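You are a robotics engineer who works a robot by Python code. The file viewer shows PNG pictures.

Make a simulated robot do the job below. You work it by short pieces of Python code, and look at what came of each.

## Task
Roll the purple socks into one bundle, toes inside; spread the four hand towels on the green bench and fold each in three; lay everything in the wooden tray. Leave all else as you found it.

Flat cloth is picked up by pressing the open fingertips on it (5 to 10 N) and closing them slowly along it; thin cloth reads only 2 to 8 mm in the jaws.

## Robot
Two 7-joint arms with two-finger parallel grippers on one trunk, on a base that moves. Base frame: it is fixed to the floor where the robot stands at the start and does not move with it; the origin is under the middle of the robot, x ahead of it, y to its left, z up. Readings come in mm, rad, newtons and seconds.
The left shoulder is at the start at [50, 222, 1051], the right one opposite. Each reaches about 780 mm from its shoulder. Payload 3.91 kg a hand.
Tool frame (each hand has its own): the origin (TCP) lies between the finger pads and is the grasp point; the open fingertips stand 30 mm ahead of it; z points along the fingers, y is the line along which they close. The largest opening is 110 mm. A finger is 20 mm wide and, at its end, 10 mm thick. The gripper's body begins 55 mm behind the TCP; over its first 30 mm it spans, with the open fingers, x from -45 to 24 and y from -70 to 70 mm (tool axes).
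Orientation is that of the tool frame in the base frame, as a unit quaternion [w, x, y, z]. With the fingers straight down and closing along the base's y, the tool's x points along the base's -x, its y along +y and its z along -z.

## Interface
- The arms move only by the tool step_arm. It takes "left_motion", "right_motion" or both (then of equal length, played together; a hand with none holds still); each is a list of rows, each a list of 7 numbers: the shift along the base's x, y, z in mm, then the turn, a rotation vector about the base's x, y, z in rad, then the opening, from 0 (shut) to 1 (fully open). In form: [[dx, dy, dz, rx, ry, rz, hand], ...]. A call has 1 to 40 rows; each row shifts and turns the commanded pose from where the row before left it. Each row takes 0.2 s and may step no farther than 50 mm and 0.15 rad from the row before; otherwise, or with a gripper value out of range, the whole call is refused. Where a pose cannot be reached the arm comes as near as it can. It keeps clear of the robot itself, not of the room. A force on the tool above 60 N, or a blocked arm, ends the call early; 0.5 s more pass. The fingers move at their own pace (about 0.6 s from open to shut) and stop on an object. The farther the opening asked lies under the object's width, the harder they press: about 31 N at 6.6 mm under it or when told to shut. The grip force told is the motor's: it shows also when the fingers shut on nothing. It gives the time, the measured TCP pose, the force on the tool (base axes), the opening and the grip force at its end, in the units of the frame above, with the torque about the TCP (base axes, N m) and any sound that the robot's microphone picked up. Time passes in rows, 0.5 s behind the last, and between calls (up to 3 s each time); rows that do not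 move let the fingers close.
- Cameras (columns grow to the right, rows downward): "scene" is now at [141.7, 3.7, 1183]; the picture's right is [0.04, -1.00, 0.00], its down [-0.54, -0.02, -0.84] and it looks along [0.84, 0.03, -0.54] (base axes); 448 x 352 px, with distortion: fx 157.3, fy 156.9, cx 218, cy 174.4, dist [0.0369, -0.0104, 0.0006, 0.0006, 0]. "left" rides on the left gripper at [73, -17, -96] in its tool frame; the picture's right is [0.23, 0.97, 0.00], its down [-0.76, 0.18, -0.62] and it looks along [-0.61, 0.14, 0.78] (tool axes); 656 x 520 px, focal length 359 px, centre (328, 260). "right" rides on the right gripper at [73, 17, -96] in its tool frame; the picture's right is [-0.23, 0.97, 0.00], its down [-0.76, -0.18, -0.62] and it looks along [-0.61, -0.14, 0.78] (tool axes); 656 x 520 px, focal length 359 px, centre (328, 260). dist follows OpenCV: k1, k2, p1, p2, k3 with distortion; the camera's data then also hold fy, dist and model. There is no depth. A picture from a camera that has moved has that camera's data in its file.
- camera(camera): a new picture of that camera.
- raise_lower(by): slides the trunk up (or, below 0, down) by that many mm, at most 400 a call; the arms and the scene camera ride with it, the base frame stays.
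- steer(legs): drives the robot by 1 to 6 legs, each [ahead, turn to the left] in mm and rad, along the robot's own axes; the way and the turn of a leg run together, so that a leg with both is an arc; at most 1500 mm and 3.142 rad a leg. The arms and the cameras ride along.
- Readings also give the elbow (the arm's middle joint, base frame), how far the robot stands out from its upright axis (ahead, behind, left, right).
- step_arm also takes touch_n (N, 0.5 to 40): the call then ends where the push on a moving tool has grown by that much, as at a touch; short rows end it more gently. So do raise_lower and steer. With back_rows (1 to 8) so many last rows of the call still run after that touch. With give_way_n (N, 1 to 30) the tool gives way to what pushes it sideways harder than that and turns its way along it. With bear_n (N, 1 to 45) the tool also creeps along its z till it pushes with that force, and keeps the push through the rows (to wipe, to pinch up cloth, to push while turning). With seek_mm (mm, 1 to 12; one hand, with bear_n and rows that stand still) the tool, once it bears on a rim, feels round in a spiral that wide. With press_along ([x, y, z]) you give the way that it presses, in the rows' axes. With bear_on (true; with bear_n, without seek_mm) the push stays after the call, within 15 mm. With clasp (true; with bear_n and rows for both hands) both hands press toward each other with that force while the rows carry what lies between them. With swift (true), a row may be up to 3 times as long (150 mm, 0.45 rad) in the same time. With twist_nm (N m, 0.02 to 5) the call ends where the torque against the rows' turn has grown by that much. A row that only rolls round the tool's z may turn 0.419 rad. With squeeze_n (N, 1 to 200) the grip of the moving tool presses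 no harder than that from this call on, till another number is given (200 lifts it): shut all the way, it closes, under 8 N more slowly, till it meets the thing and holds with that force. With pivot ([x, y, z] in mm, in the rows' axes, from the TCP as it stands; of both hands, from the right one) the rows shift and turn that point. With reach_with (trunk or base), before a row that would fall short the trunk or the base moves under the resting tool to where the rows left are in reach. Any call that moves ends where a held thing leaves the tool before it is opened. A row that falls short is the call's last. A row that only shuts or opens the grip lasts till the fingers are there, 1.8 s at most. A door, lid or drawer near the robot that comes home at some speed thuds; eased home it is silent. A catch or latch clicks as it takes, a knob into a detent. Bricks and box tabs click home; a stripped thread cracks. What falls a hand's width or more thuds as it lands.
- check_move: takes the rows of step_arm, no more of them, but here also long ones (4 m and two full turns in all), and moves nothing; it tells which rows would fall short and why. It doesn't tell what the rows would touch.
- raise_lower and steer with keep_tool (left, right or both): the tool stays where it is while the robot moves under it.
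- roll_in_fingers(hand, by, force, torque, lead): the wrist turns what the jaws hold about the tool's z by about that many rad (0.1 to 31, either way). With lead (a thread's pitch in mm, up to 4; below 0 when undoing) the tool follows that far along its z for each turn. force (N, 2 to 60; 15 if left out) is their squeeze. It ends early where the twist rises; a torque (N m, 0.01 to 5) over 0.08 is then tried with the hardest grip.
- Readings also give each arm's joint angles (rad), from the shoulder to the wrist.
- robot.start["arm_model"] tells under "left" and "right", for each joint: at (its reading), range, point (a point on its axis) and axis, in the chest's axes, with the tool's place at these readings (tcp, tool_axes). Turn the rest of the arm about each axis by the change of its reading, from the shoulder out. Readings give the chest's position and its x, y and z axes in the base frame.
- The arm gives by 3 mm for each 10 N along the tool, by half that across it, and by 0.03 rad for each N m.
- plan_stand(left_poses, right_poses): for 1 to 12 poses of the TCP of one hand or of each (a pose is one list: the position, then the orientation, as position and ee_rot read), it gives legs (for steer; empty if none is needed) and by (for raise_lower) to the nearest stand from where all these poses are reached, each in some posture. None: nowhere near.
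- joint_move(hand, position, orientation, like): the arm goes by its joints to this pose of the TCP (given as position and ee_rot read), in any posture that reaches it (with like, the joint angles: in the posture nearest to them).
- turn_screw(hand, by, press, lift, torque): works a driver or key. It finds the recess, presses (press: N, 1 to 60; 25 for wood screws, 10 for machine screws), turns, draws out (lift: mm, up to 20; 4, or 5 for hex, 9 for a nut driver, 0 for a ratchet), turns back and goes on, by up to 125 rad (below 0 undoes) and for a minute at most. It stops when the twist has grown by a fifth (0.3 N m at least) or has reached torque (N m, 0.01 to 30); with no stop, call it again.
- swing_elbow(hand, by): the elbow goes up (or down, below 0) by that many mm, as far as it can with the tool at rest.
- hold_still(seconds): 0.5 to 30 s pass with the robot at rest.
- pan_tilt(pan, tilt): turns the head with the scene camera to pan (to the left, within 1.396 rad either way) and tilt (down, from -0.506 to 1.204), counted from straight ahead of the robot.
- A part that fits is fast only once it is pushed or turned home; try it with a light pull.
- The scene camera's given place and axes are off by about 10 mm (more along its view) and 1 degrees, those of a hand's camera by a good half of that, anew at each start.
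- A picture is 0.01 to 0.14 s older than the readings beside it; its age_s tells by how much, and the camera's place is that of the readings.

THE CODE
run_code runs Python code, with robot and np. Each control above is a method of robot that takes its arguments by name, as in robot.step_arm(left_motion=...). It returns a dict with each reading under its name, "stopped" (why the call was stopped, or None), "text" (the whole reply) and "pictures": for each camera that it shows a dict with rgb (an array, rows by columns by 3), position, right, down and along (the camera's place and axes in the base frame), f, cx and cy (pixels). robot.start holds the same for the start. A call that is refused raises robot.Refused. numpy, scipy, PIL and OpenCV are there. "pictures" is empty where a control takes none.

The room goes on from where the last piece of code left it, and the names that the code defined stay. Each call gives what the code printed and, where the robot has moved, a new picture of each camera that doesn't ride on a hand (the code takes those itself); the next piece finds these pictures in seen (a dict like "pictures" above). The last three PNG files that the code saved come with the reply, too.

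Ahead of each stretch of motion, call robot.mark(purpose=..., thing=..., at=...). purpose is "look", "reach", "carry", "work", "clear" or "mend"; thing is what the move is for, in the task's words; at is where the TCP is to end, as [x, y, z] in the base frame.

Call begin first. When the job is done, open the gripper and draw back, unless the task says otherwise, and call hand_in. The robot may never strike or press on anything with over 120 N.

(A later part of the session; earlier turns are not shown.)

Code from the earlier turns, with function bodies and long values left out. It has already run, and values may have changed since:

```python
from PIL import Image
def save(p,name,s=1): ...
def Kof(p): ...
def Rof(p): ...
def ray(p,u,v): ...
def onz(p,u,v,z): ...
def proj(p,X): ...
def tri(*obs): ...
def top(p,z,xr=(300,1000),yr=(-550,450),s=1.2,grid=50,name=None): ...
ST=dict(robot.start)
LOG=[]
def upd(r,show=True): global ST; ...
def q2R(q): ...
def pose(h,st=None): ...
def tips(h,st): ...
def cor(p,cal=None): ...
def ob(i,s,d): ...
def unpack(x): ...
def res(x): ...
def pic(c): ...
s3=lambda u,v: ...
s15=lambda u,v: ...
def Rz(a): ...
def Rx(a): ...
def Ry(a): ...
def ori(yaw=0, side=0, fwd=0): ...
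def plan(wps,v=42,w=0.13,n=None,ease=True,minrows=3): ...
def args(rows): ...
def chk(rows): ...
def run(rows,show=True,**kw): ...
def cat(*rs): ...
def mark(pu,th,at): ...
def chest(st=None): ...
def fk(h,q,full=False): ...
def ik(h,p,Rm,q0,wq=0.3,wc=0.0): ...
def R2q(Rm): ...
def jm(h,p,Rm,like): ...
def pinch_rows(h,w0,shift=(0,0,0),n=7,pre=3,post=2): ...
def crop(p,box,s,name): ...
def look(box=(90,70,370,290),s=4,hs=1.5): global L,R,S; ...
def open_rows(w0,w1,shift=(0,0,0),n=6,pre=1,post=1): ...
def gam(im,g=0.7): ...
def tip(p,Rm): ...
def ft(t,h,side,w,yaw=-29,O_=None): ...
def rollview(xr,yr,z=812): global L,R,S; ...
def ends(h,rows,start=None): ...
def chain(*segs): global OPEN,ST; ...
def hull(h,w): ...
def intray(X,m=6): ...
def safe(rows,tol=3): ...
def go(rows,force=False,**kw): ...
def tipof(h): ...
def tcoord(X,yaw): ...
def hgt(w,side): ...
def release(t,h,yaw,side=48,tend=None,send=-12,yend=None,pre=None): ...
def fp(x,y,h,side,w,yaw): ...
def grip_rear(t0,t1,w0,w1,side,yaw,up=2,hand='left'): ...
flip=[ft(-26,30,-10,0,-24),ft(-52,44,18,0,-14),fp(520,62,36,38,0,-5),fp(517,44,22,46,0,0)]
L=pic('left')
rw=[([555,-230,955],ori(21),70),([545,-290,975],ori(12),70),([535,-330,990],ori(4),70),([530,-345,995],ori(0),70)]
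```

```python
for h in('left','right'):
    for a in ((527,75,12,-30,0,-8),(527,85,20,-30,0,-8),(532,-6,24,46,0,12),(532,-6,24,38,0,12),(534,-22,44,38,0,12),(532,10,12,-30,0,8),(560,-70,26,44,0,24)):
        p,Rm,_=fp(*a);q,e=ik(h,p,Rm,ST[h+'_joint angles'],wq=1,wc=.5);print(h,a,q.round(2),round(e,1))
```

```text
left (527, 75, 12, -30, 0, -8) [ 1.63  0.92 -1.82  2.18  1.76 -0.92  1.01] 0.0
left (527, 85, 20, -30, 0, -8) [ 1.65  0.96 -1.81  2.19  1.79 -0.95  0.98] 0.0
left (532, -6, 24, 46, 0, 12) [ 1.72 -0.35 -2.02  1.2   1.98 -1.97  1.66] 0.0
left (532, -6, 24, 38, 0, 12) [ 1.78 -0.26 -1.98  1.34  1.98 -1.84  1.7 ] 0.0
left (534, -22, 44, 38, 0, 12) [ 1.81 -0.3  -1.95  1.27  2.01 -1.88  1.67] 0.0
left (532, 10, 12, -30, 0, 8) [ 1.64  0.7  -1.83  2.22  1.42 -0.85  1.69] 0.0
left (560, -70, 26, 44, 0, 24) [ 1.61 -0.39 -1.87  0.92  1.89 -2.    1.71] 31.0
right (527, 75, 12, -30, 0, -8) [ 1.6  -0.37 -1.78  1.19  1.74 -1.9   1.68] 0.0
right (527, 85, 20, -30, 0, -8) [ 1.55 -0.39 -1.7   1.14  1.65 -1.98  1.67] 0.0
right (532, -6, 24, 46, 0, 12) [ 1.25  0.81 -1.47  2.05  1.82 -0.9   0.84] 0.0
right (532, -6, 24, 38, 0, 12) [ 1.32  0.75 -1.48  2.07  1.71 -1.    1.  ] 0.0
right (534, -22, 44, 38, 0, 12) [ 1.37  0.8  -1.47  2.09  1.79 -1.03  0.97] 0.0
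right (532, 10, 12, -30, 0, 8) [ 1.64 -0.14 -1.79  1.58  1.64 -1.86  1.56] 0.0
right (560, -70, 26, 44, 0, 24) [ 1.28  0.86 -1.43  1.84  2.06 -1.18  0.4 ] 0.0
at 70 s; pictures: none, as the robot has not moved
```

```python
O=np.array([528,92,0.])
flip=[ft(-32,34,-10,0,-5),fp(527,32,50,14,0,2),fp(530,8,40,32,0,8),fp(533,-5,25,41,0,12)]
mark('work','purple socks',ft(-27,12,-30,0,-8)[0])
go(grip_rear(-15,-27,54,18,-30,-8))
L=pic('left');Image.fromarray(gam(L['rgb'])).save('b.png')
if ST['left_width']>6:
    mark('work','purple socks',flip[-1][0])
    go(plan({'left':flip},v=18,w=0.14))
rollview((450,650),(-130,80))
```

```text
t 72.8 stopped None
  left [526.9, 80.0, 840.8] [-0.02, 0.068, 0.964, -0.258] w 8.7 F [-0.2, 1.6, 2.4] g 26.9 q [1.646, 0.887, -1.838, 2.182, 1.752, -0.904, 1.044]
  right [530.6, -344.3, 994.7] [0.001, 0.0, 1.0, -0.002] w 68.5 F [-0.5, -0.5, -0.8] g 0.2 q [1.906, 1.36, -1.471, 2.046, 1.836, -1.915, 0.731]
NOTE ["left joints allow a turn about the tool's z of: [4.014, -2.443]", 'stops so far: 1, the hardest at 74 N']
t 75.7 stopped None
  left [536.6, -24.5, 847.4] [-0.036, -0.096, 0.931, 0.35] w 8.3 F [0.8, -0.7, 0.2] g 24.8 q [1.805, -0.316, -2.053, 1.288, 2.039, -1.841, 1.658]
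  right [530.7, -344.1, 994.8] [0.001, -0.001, 1.0, -0.002] w 68.5 F [-0.5, -1.2, -0.5] g 0.1 q [1.909, 1.358, -1.47, 2.042, 1.84, -1.92, 0.731]
NOTE ["left joints allow a turn about the tool's z of: [4.712, -1.396]", 'stops so far: 1, the hardest at 74 N']
at 76 s; pictures: scene, b.png, l.png, a.png
```

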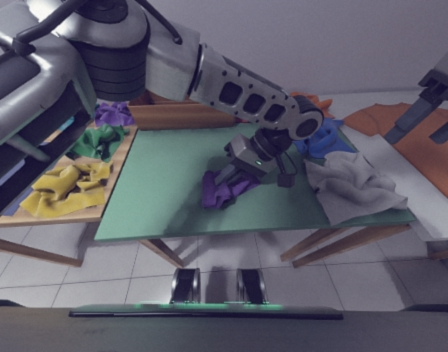

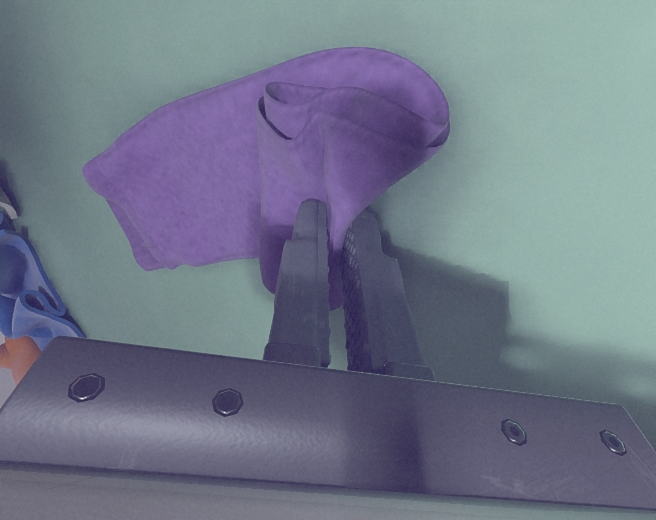

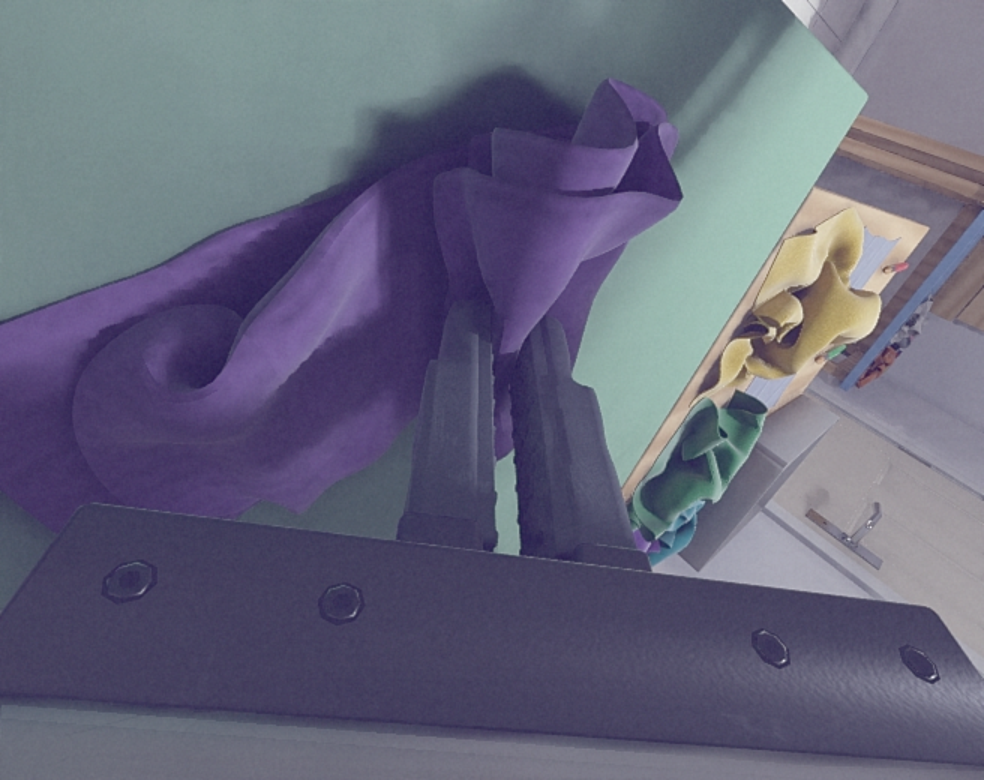

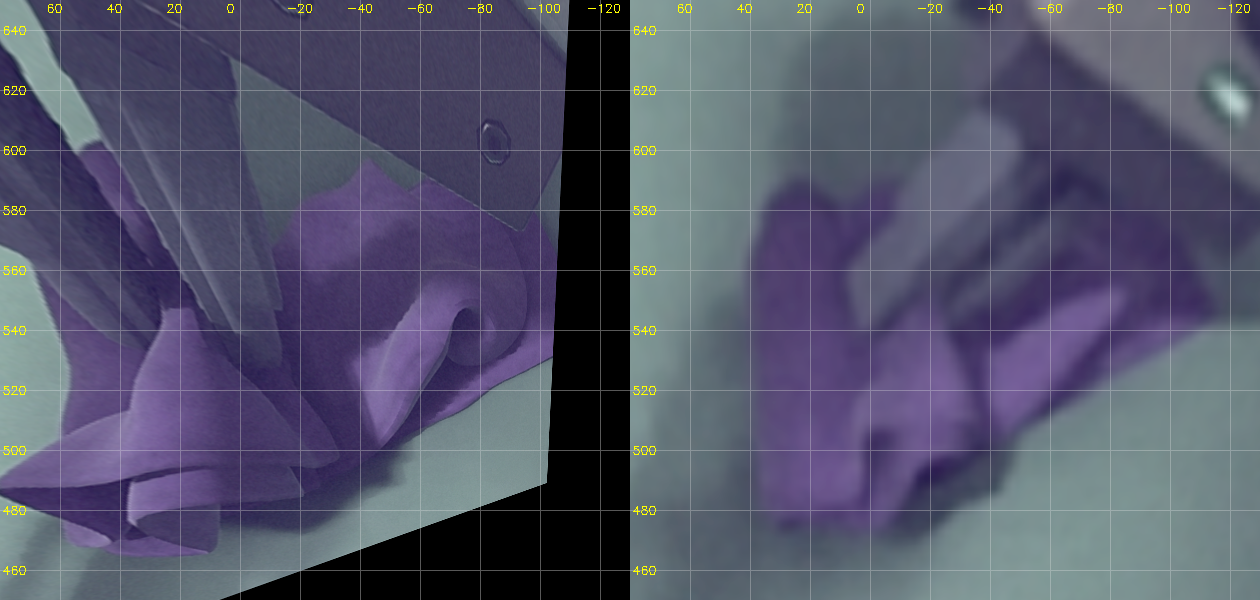

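```python
O=np.array([533,-5,0.])
mark('work','purple socks',ft(8,62,-12,56,10)[0])
go(release(0,25,12,side=40,tend=8,yend=10))
rollview((450,650),(-130,80))
```

```text
t 79.0 stopped None
  left [530.9, 9.1, 889.4] [0.006, -0.087, 0.991, -0.104] w 56.1 F [0.3, 0.0, 0.0] g 0.0 q [1.897, 0.436, -1.819, 2.073, 1.751, -1.134, 1.765]
  right [530.8, -344.2, 994.7] [0.001, -0.001, 1.0, -0.002] w 68.5 F [-0.6, -1.2, -0.7] g 0.1 q [1.909, 1.358, -1.47, 2.042, 1.84, -1.92, 0.731]
NOTE ["left joints allow a turn about the tool's z of: [4.712, -1.92]", 'stops so far: 1, the hardest at 74 N']
at 79 s; pictures: scene, l.png, a.png
```

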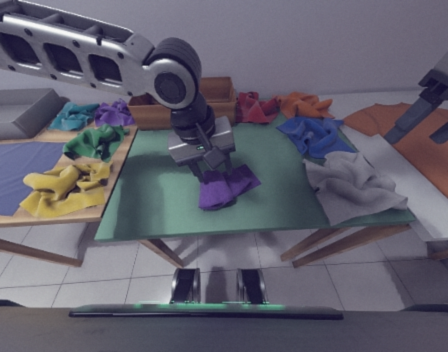

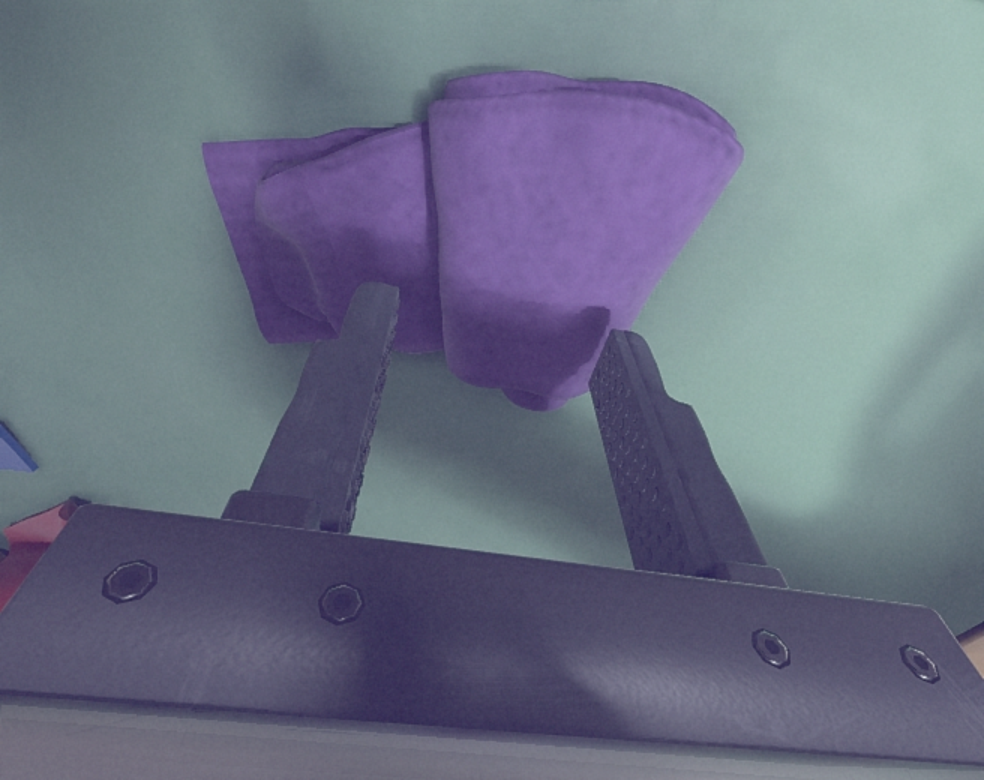

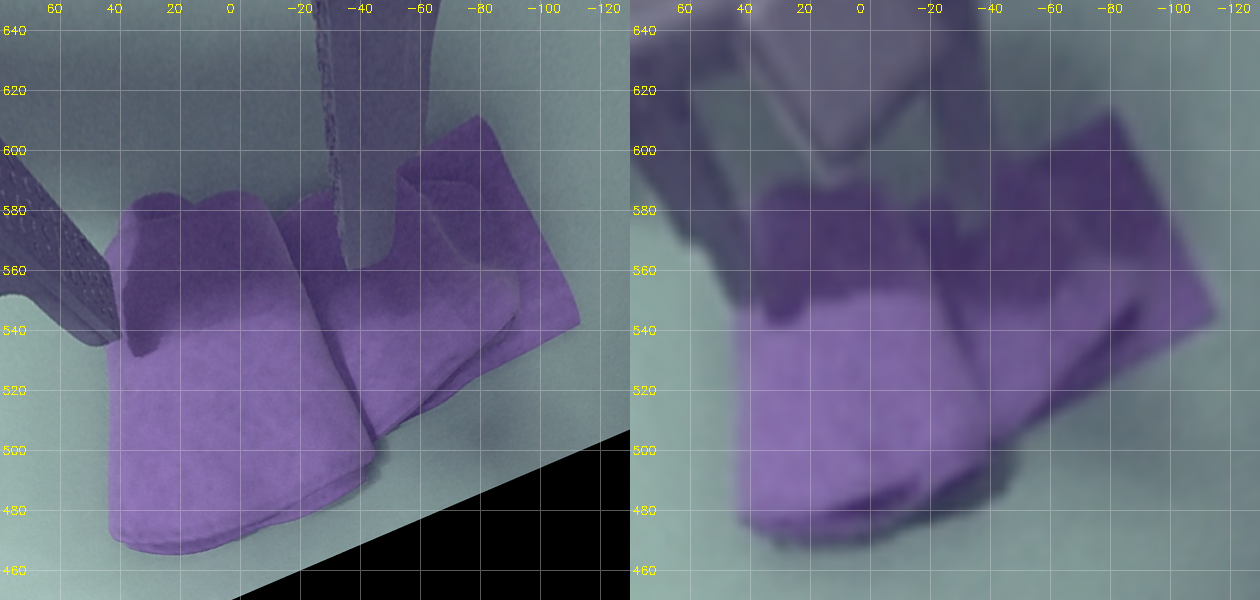

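```python
for a in ((555,-57,26,40,0,35),(555,-57,26,32,0,35),(555,-57,26,25,0,35),(560,-72,46,30,0,35),(550,-52,26,32,0,30)):
    p,Rm,_=fp(*a);q,e=ik('left',p,Rm,ST['left_joint angles'],wq=1,wc=.5);print(a,q.round(2),round(e,1))
R=pic('right');Image.fromarray(gam(R['rgb'],.85)).resize((984,780),Image.BICUBIC).save('r.png')
top(R,808,(400,760),(-500,-180),3,name='a.png');
```

```text
(555, -57, 26, 40, 0, 35) [ 1.61 -0.39 -1.9   0.84  2.   -2.    1.82] 7.5
(555, -57, 26, 32, 0, 35) [ 1.68 -0.32 -1.9   0.99  2.03 -1.86  1.87] 0.0
(555, -57, 26, 25, 0, 35) [ 1.74 -0.23 -1.89  1.17  2.03 -1.72  1.94] 0.0
(560, -72, 46, 30, 0, 35) [ 1.72 -0.35 -1.87  0.93  2.04 -1.88  1.86] 0.0
(550, -52, 26, 32, 0, 30) [ 1.7  -0.31 -1.91  1.06  2.02 -1.84  1.84] 0.0
at 79 s; pictures: r.png, a.png
```

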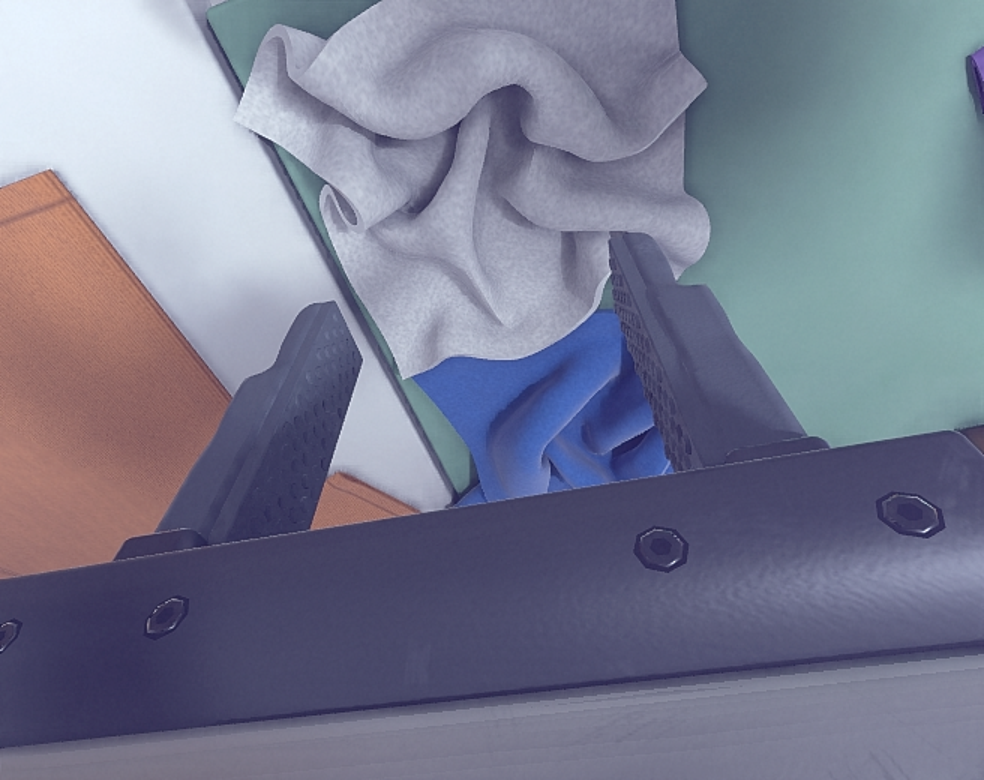

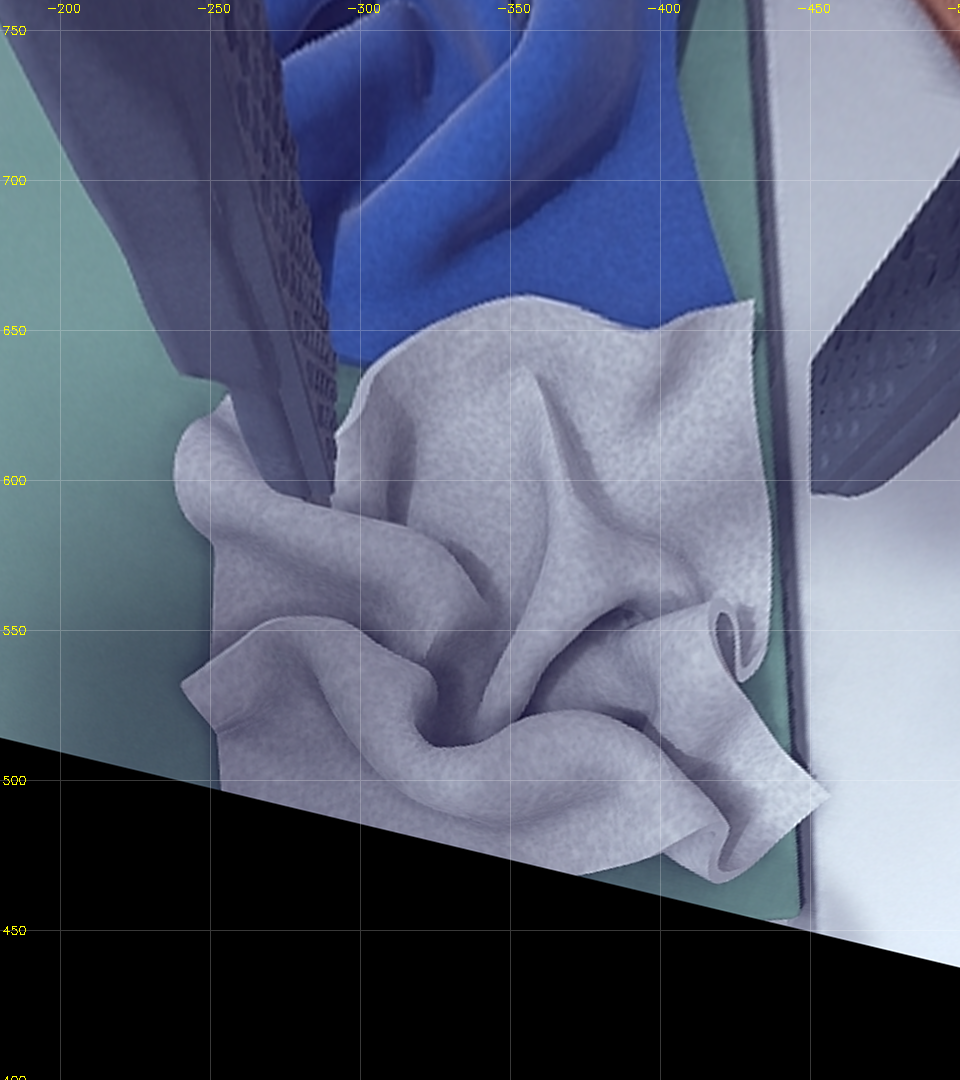

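```python
O=np.array([530,43,0.])
flip=[ft(-36,38,-10,0,8),fp(536,-20,54,10,0,17),fp(545,-41,44,24,0,26),fp(553,-55,27,32,0,33)]
mark('work','purple socks',ft(-30,12,-30,0,5)[0])
go(grip_rear(-17,-31,58,18,-30,5,up=3))
L=pic('left');Image.fromarray(gam(L['rgb'])).save('b.png')
if ST['left_width']>6:
    mark('work','purple socks',flip[-1][0])
    go(plan({'left':flip},v=18,w=0.14))
rollview((450,650),(-150,60))
```

```text
t 82.0 stopped None
  left [530.4, 27.2, 841.7] [0.011, -0.044, 0.965, -0.259] w 11.3 F [0.2, 1.5, 2.2] g 31.4 q [1.689, 0.702, -1.878, 2.203, 1.497, -0.81, 1.593]
  right [530.5, -344.2, 994.7] [0.001, 0.0, 1.0, -0.002] w 68.5 F [-1.6, -0.6, -0.7] g 0.0 q [1.908, 1.36, -1.471, 2.044, 1.838, -1.916, 0.731]
NOTE ["left joints allow a turn about the tool's z of: [4.538, -1.396]", 'stops so far: 1, the hardest at 74 N']
t 84.9 stopped None
  left [562.3, -68.5, 852.2] [-0.076, -0.272, 0.922, 0.266] w 10.8 F [-0.3, 0.2, 2.7] g 31.1 q [1.735, -0.337, -1.974, 1.012, 2.1, -1.82, 1.833]
  right [530.6, -344.1, 994.8] [0.001, -0.001, 1.0, -0.002] w 68.5 F [-2.8, -1.2, -0.6] g 0.1 q [1.911, 1.358, -1.47, 2.042, 1.84, -1.922, 0.731]
NOTE ["left joints allow a turn about the tool's z of: [4.887, -1.222]", 'stops so far: 1, the hardest at 74 N']
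at 85 s; pictures: scene, b.png, l.png, a.png
```

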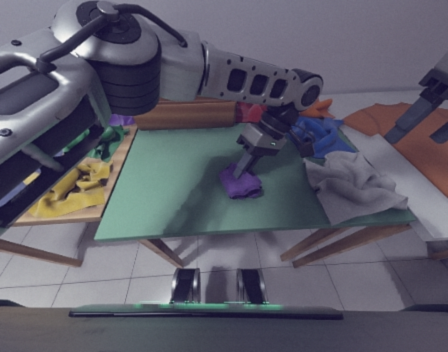

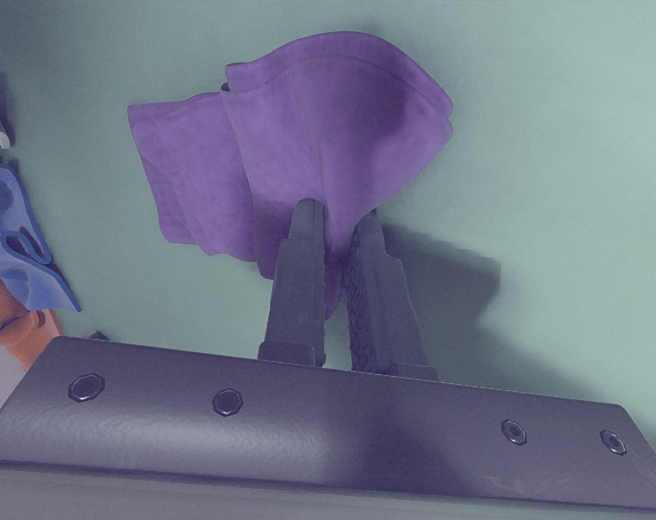

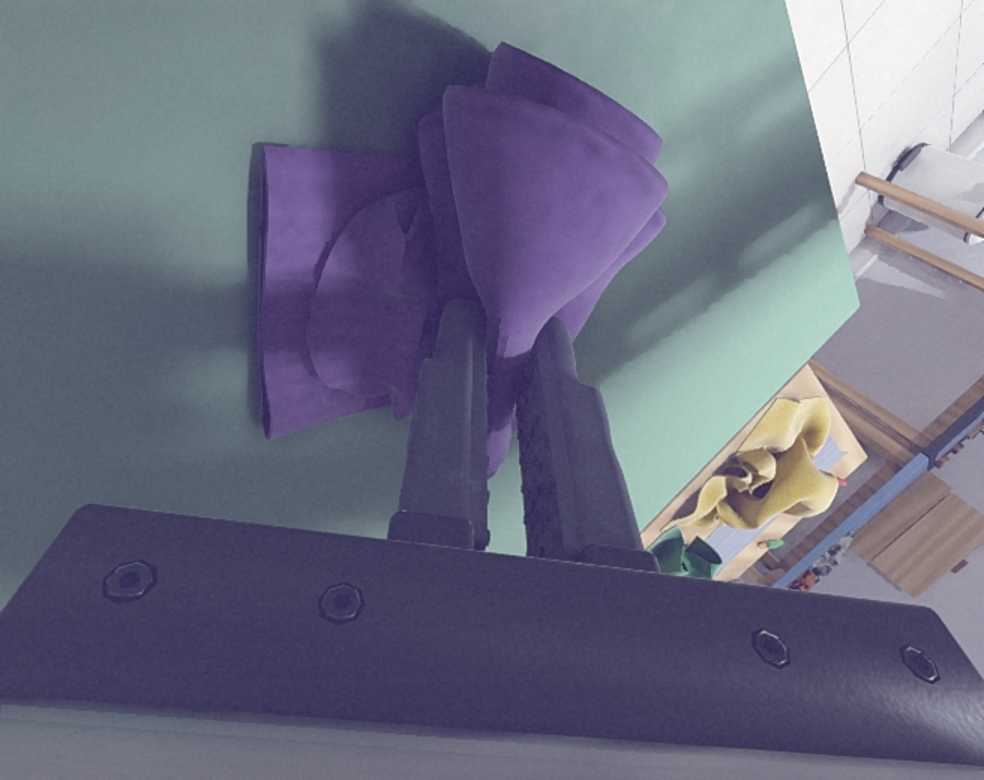

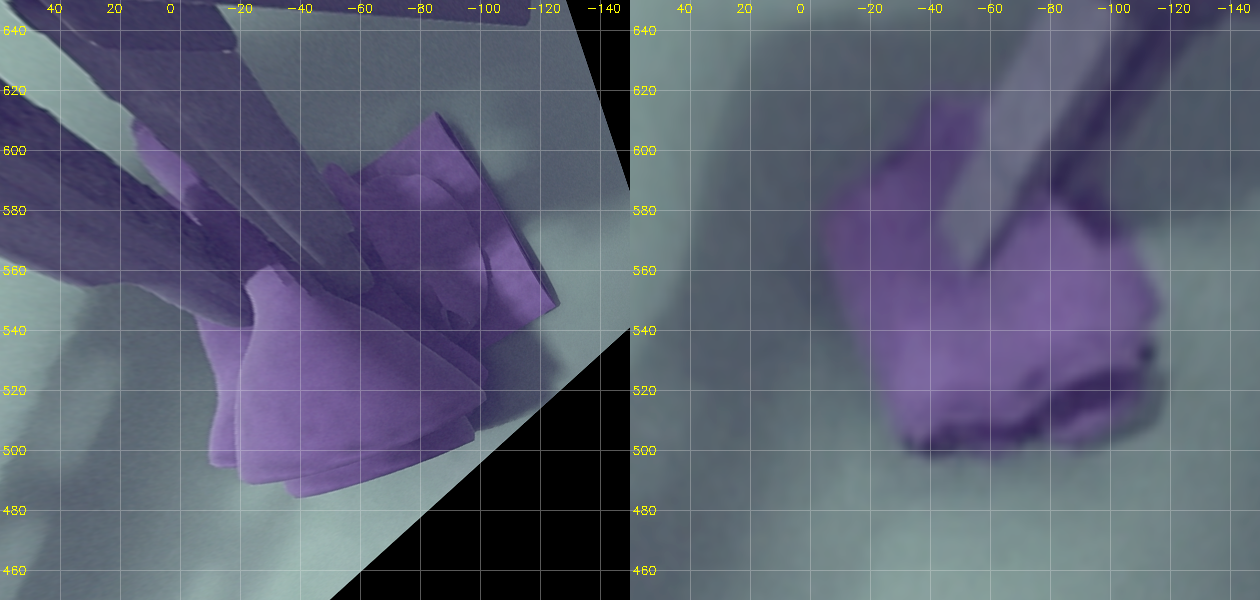

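```python
O=np.array([553,-55,0.])
mark('reach','purple socks',ft(-5,66,0,90,28)[0])
rows=chain(({'left':[ft(3,30,32,26,33)]},dict(n=2,ease=False)),({'left':[ft(-14,46,30,28,33),ft(-12,64,15,55,31),ft(-5,72,0,90,28)]},dict(v=20,w=0.14)))
go(rows)
rollview((450,650),(-170,40))
```

```text
t 87.3 stopped None
  left [555.3, -59.6, 900.9] [-0.002, -0.239, 0.971, 0.0] w 90.4 F [0.2, 0.0, -0.1] g 0.1 q [1.95, 0.059, -1.833, 1.67, 1.939, -1.311, 1.997]
  right [530.7, -344.4, 994.6] [0.0, 0.0, 1.0, -0.002] w 68.5 F [-2.8, -1.6, -0.2] g 0.1 q [1.909, 1.358, -1.47, 2.042, 1.84, -1.92, 0.731]
NOTE ["left joints allow a turn about the tool's z of: [5.061, -1.571]", 'stops so far: 1, the hardest at 74 N']
at 88 s; pictures: scene, l.png, a.png
```

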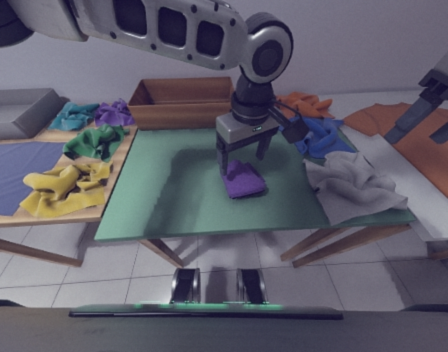

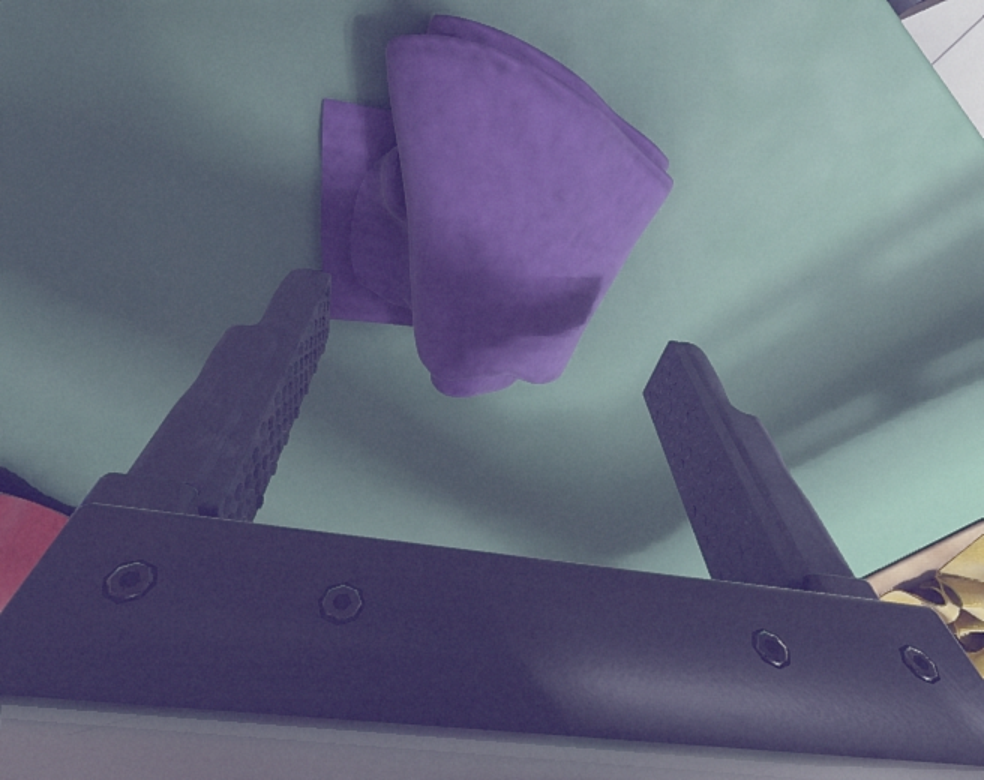

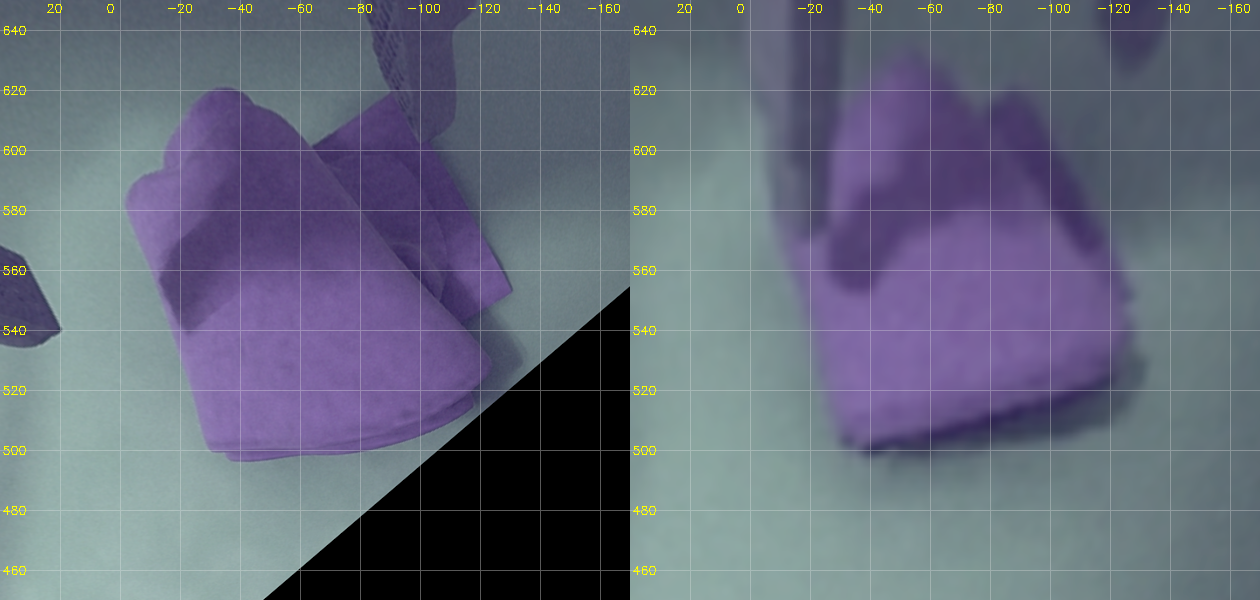

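```python
print([(i,p['cam'],p['state']['time_s']) for i,p in enumerate(LOG[:12])])
La,Lb=cor(LOG[5]),cor(LOG[7])
print(tri((La,*s15(636,511)),(Lb,*s15(844,408))))
S=pic('scene')
ims=[top(p,892,(740,1040),(-120,340),1.4,grid=20) for p in (La,Lb,cor(LOG[4]),cor(LOG[3]))]
Image.fromarray(gam(np.vstack([np.hstack(ims[:2]),np.hstack(ims[2:])]))).save('a.png')
```

```text
[(0, 'scene', 0.0), (1, 'left', 0.0), (2, 'right', 0.0), (3, 'scene', 1.2), (4, 'scene', 3.0), (5, 'left', 3.0), (6, 'right', 3.0), (7, 'left', 15.5), (8, 'right', 15.5), (9, 'left', 19.8), (10, 'right', 19.8), (11, 'scene', 19.8)]
(array([805.9, 296.3, 871.5]), [0.3, 0.3])
at 88 s; pictures: a.png
```

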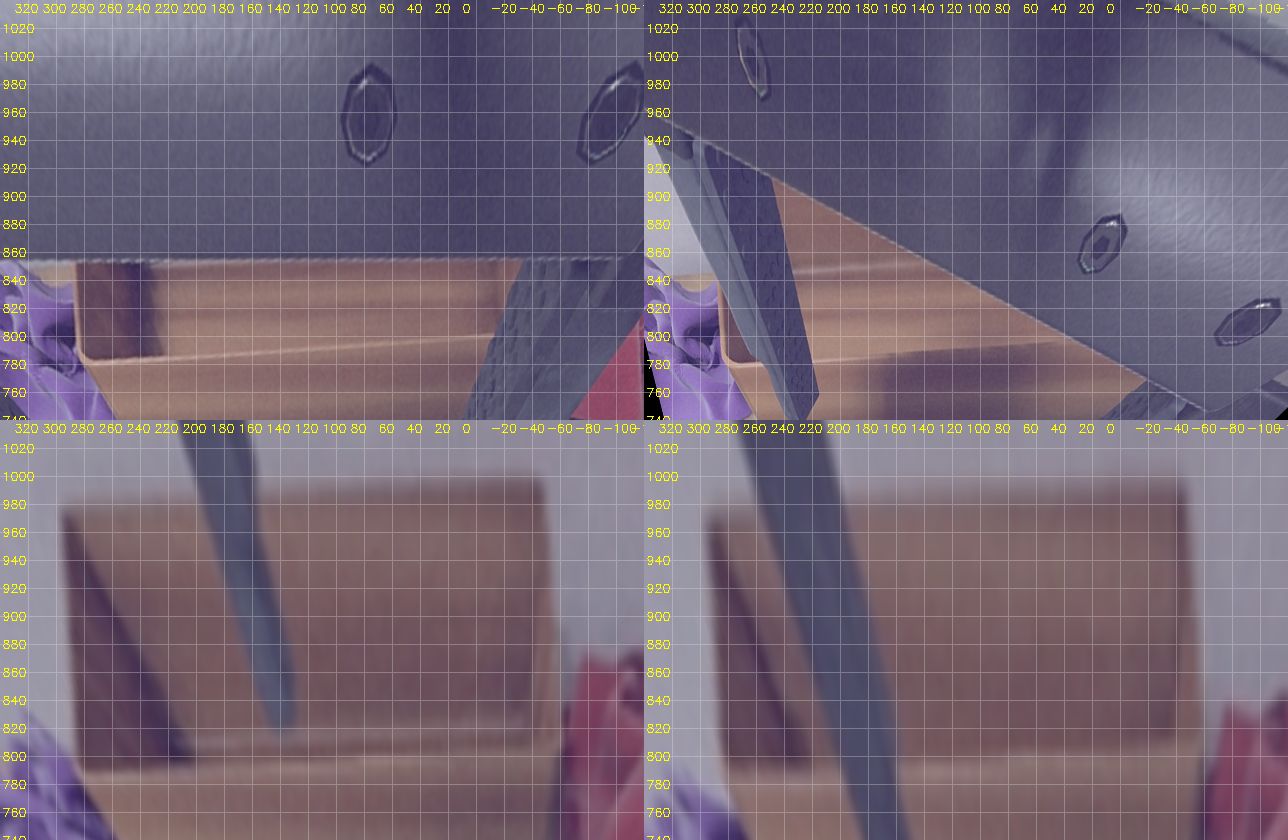

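```python
def intray(X,m=4):
    d=X-np.array([777,286,0]);u=d@np.array([.998,.06,0]);v=d@np.array([.06,-.998,0])
    outer=(u>-m)&(u<200+m)&(v>-m)&(v<346+m); inner=(u>4+m)&(u<196-m)&(v>4+m)&(v<342-m)
    return outer&~inner&(X[:,2]<892+m)
def hull(h,w):
    a=w/2;cy=-17 if h=='left' else 17
    F=[[x,s*y,30] for s in(-1,1) for y in(a,a+10) for x in(-9.5,9.5)]+[[x,s*(a+(14 if z>-20 else 19)),z] for s in(-1,1) for x in(-11,11) for z in np.arange(12,-56,-8)]
    B=[[x,y,z] for x in np.linspace(-45,24,8) for y in np.linspace(-70,70,15) for z in(-55,-62,-70,-78,-85) if z==-55 or abs(y)==70 or x in(-45,24)]
    B+=[[x,y,z] for x in np.linspace(-45,35,9) for y in np.linspace(-68,68,15) for z in(-92,-100,-108,-115) if abs(y)==68 or x in(-45,35)]
    B+=[[73+x,cy+y,-96+z] for x in np.linspace(-22,22,6) for y in np.linspace(-24,24,6) for z in np.linspace(-28,14,6)]
    return np.array(F,float),np.array(B,float)
O=np.array([548,-15,0.])
mark('reach','purple socks',ft(-33,12,-30,0,22)[0])
go(grip_rear(-18,-34,60,18,-30,22,up=3))
L=pic('left');Image.fromarray(gam(L['rgb'])).save('b.png')
if ST['left_width']>6:
    wp=[ft(-40,60,-12,0,18),fp(620,20,150,5,0,-10),fp(760,120,195,26,0,-50),fp(930,192,170,42,0,-78)]
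    mark('carry','purple socks',wp[-1][0])
    go(plan({'left':wp},v=36,w=0.13))
look()
```

```text
t 90.8 stopped None
  left [555.0, -33.1, 843.3] [0.05, -0.186, 0.947, -0.258] w 11.7 F [0.0, 2.9, 5.4] g 30.9 q [1.782, 0.429, -1.948, 2.103, 1.271, -0.766, 2.204]
  right [530.3, -344.2, 994.7] [0.001, 0.0, 1.0, -0.002] w 68.5 F [-1.6, -1.7, -1.1] g 0.0 q [1.909, 1.358, -1.47, 2.044, 1.84, -1.92, 0.731]
NOTE ["left joints allow a turn about the tool's z of: [6.283, -0.873]", 'stops so far: 1, the hardest at 74 N']
t 95.5 stopped None
  left [910.7, 187.7, 990.6] [0.227, 0.585, 0.726, 0.283] w 10.3 F [-1.3, -2.5, 0.7] g 28.0 q [1.848, 0.276, -1.908, 0.829, 1.393, -1.037, -0.693]
  right [530.4, -344.3, 994.8] [0.001, 0.0, 1.0, -0.002] w 68.5 F [-1.4, 0.5, 0.7] g 0.0 q [1.911, 1.358, -1.468, 2.042, 1.841, -1.922, 0.733]
NOTE ["left joints allow a turn about the tool's z of: [2.269, -3.665]", 'stops so far: 1, the hardest at 74 N']
at 96 s; pictures: scene, l.png, r.png, s.png
```

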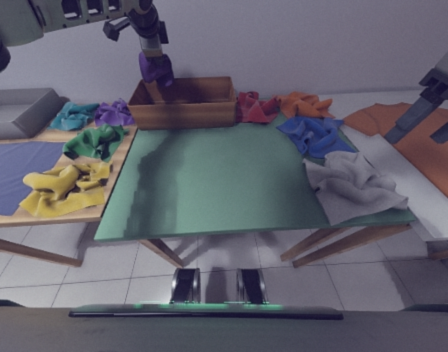

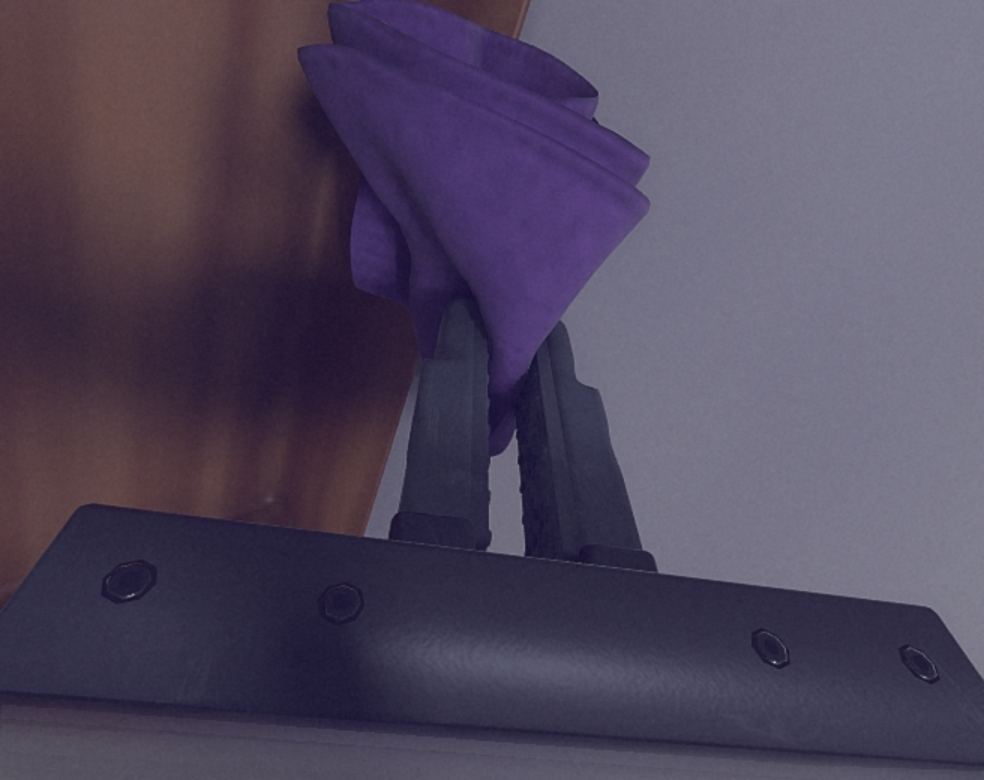

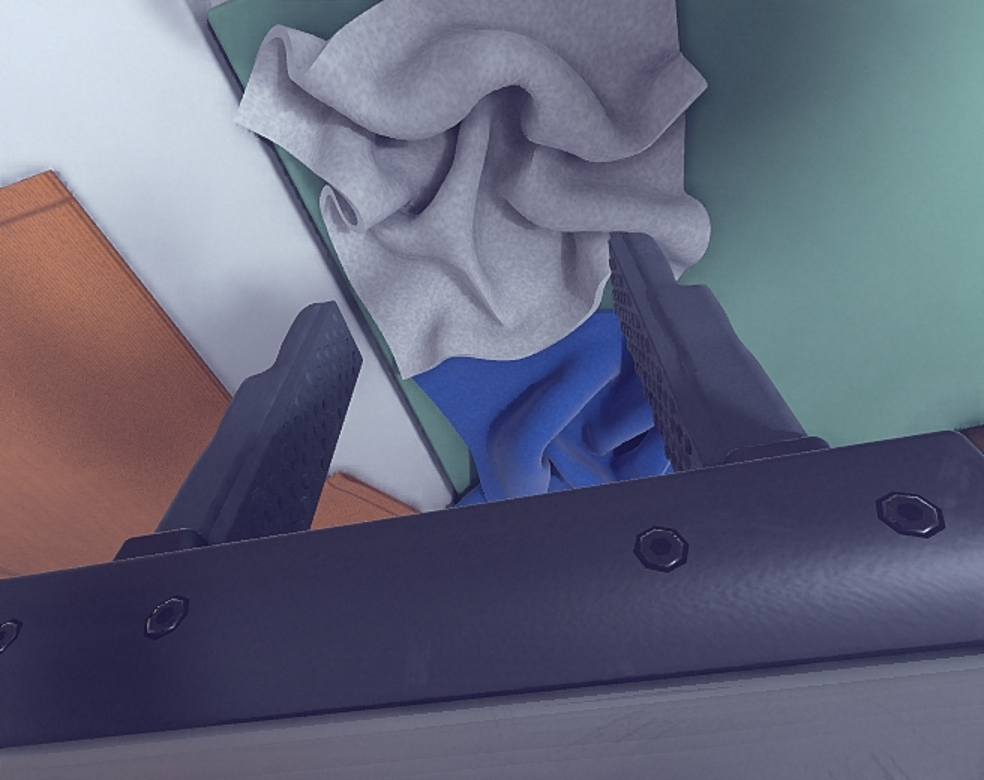

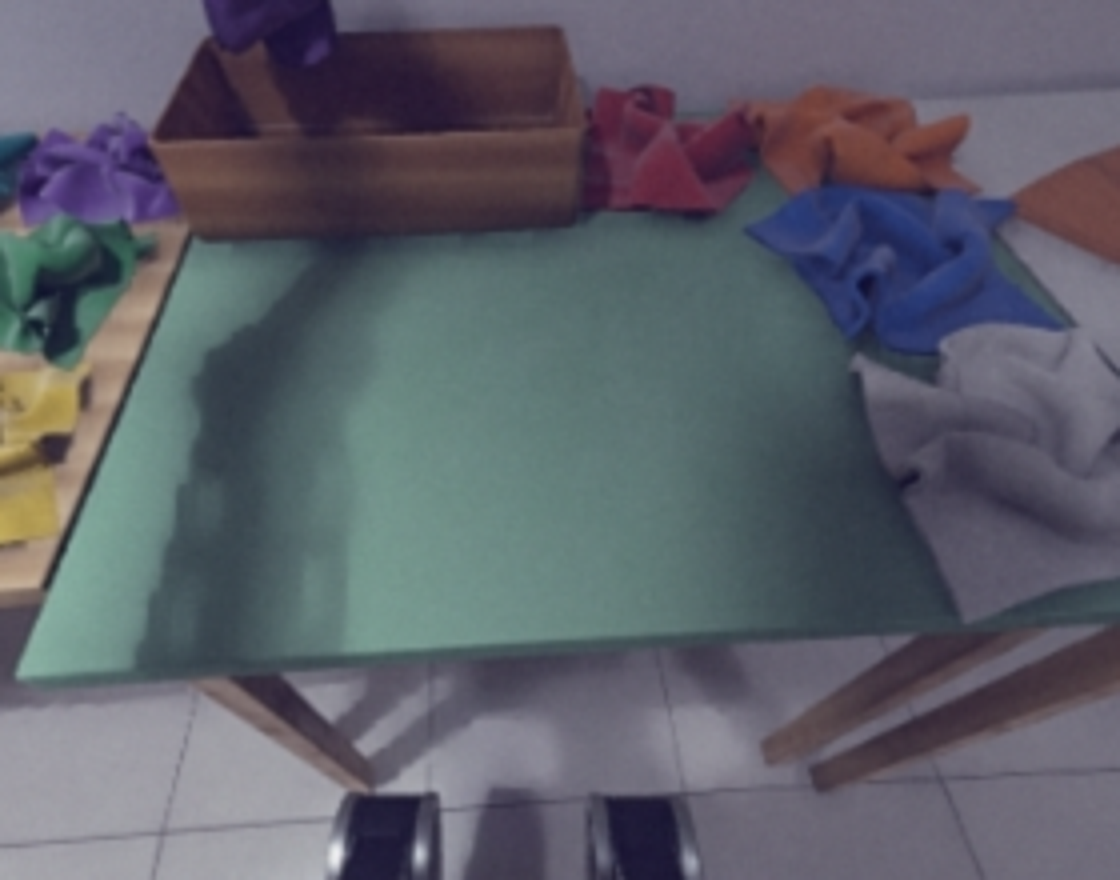

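```python
wp=[fp(938,193,85,40,0,-78),fp(953,196,58,38,0,-78),fp(940,193,50,35,0,-78),fp(925,190,37,33,0,-78)]
mark('carry','purple socks',wp[-1][0])
go(plan({'left':wp},v=20,w=0.13))
L=pic('left');S=pic('scene');Image.fromarray(gam(L['rgb'],.6)).resize((984,780),Image.BICUBIC).save('l.png');crop(S,(110,40,270,150),7,'s.png')
```

```text
t 98.2 stopped None
  left [908.9, 186.2, 862.5] [0.178, 0.604, 0.745, 0.22] w 10.3 F [-0.8, -0.1, 1.7] g 27.3 q [1.62, 0.195, -1.901, 0.632, 1.47, -0.974, -0.808]
  right [530.4, -344.2, 994.7] [0.001, 0.0, 1.0, -0.002] w 68.5 F [-0.3, 0.0, 1.1] g 0.0 q [1.913, 1.356, -1.47, 2.04, 1.843, -1.923, 0.733]
NOTE ["left joints allow a turn about the tool's z of: [2.094, -3.84]", 'stops so far: 1, the hardest at 74 N']
at 98 s; pictures: scene, l.png, s.png
```

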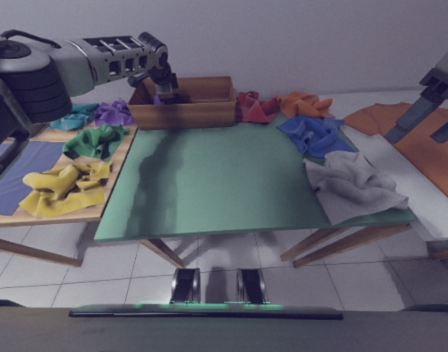

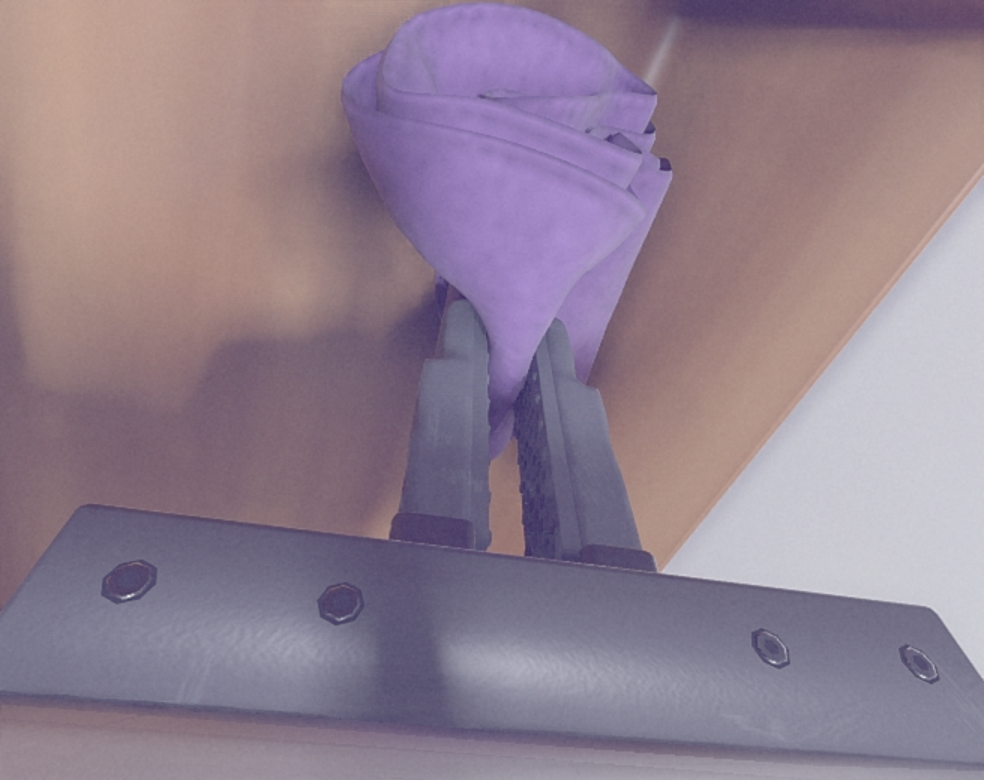

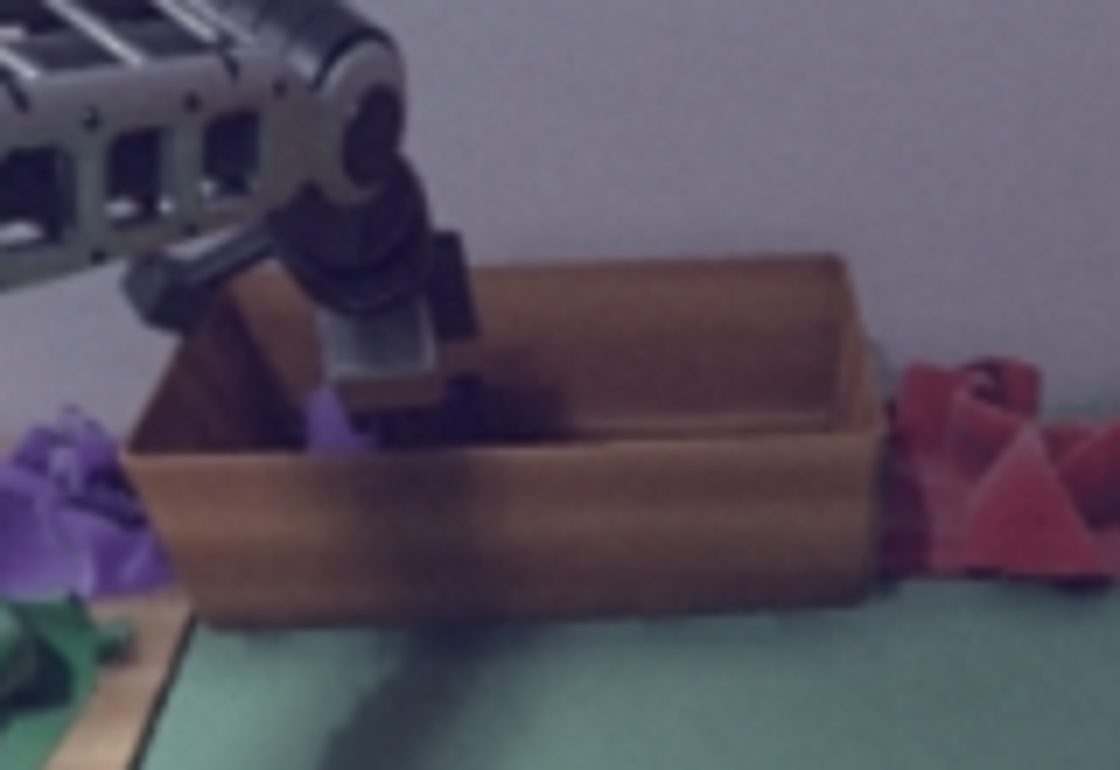

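```python
mark('clear','purple socks',fp(890,183,120,30,40,-78)[0])
go(chain(({'left':[fp(927,190,41,33,28,-78)]},dict(n=2,ease=False)),({'left':[fp(914,188,62,33,30,-78),fp(893,183,120,30,40,-78)]},dict(v=22,w=0.14))))
L=pic('left');S=pic('scene');Image.fromarray(gam(L['rgb'],.6)).resize((984,780),Image.BICUBIC).save('l.png');crop(S,(110,40,270,150),7,'s.png')
Image.fromarray(gam(top(L,822,(780,1000),(60,310),3,grid=20),.6)).save('a.png')
```

```text
t 100.6 stopped None
  left [878.3, 180.4, 945.5] [0.165, 0.609, 0.75, 0.2] w 40.2 F [-0.5, -0.5, 0.6] g 0.1 q [1.789, 0.3, -1.838, 0.86, 1.487, -1.175, -0.752]
  right [530.4, -344.2, 994.7] [0.001, 0.0, 1.0, -0.002] w 68.5 F [-0.4, 0.2, 1.0] g 0.1 q [1.913, 1.358, -1.47, 2.04, 1.843, -1.923, 0.733]
NOTE ["left joints allow a turn about the tool's z of: [2.094, -3.665]", 'stops so far: 1, the hardest at 74 N']
at 101 s; pictures: scene, l.png, s.png, a.png
```

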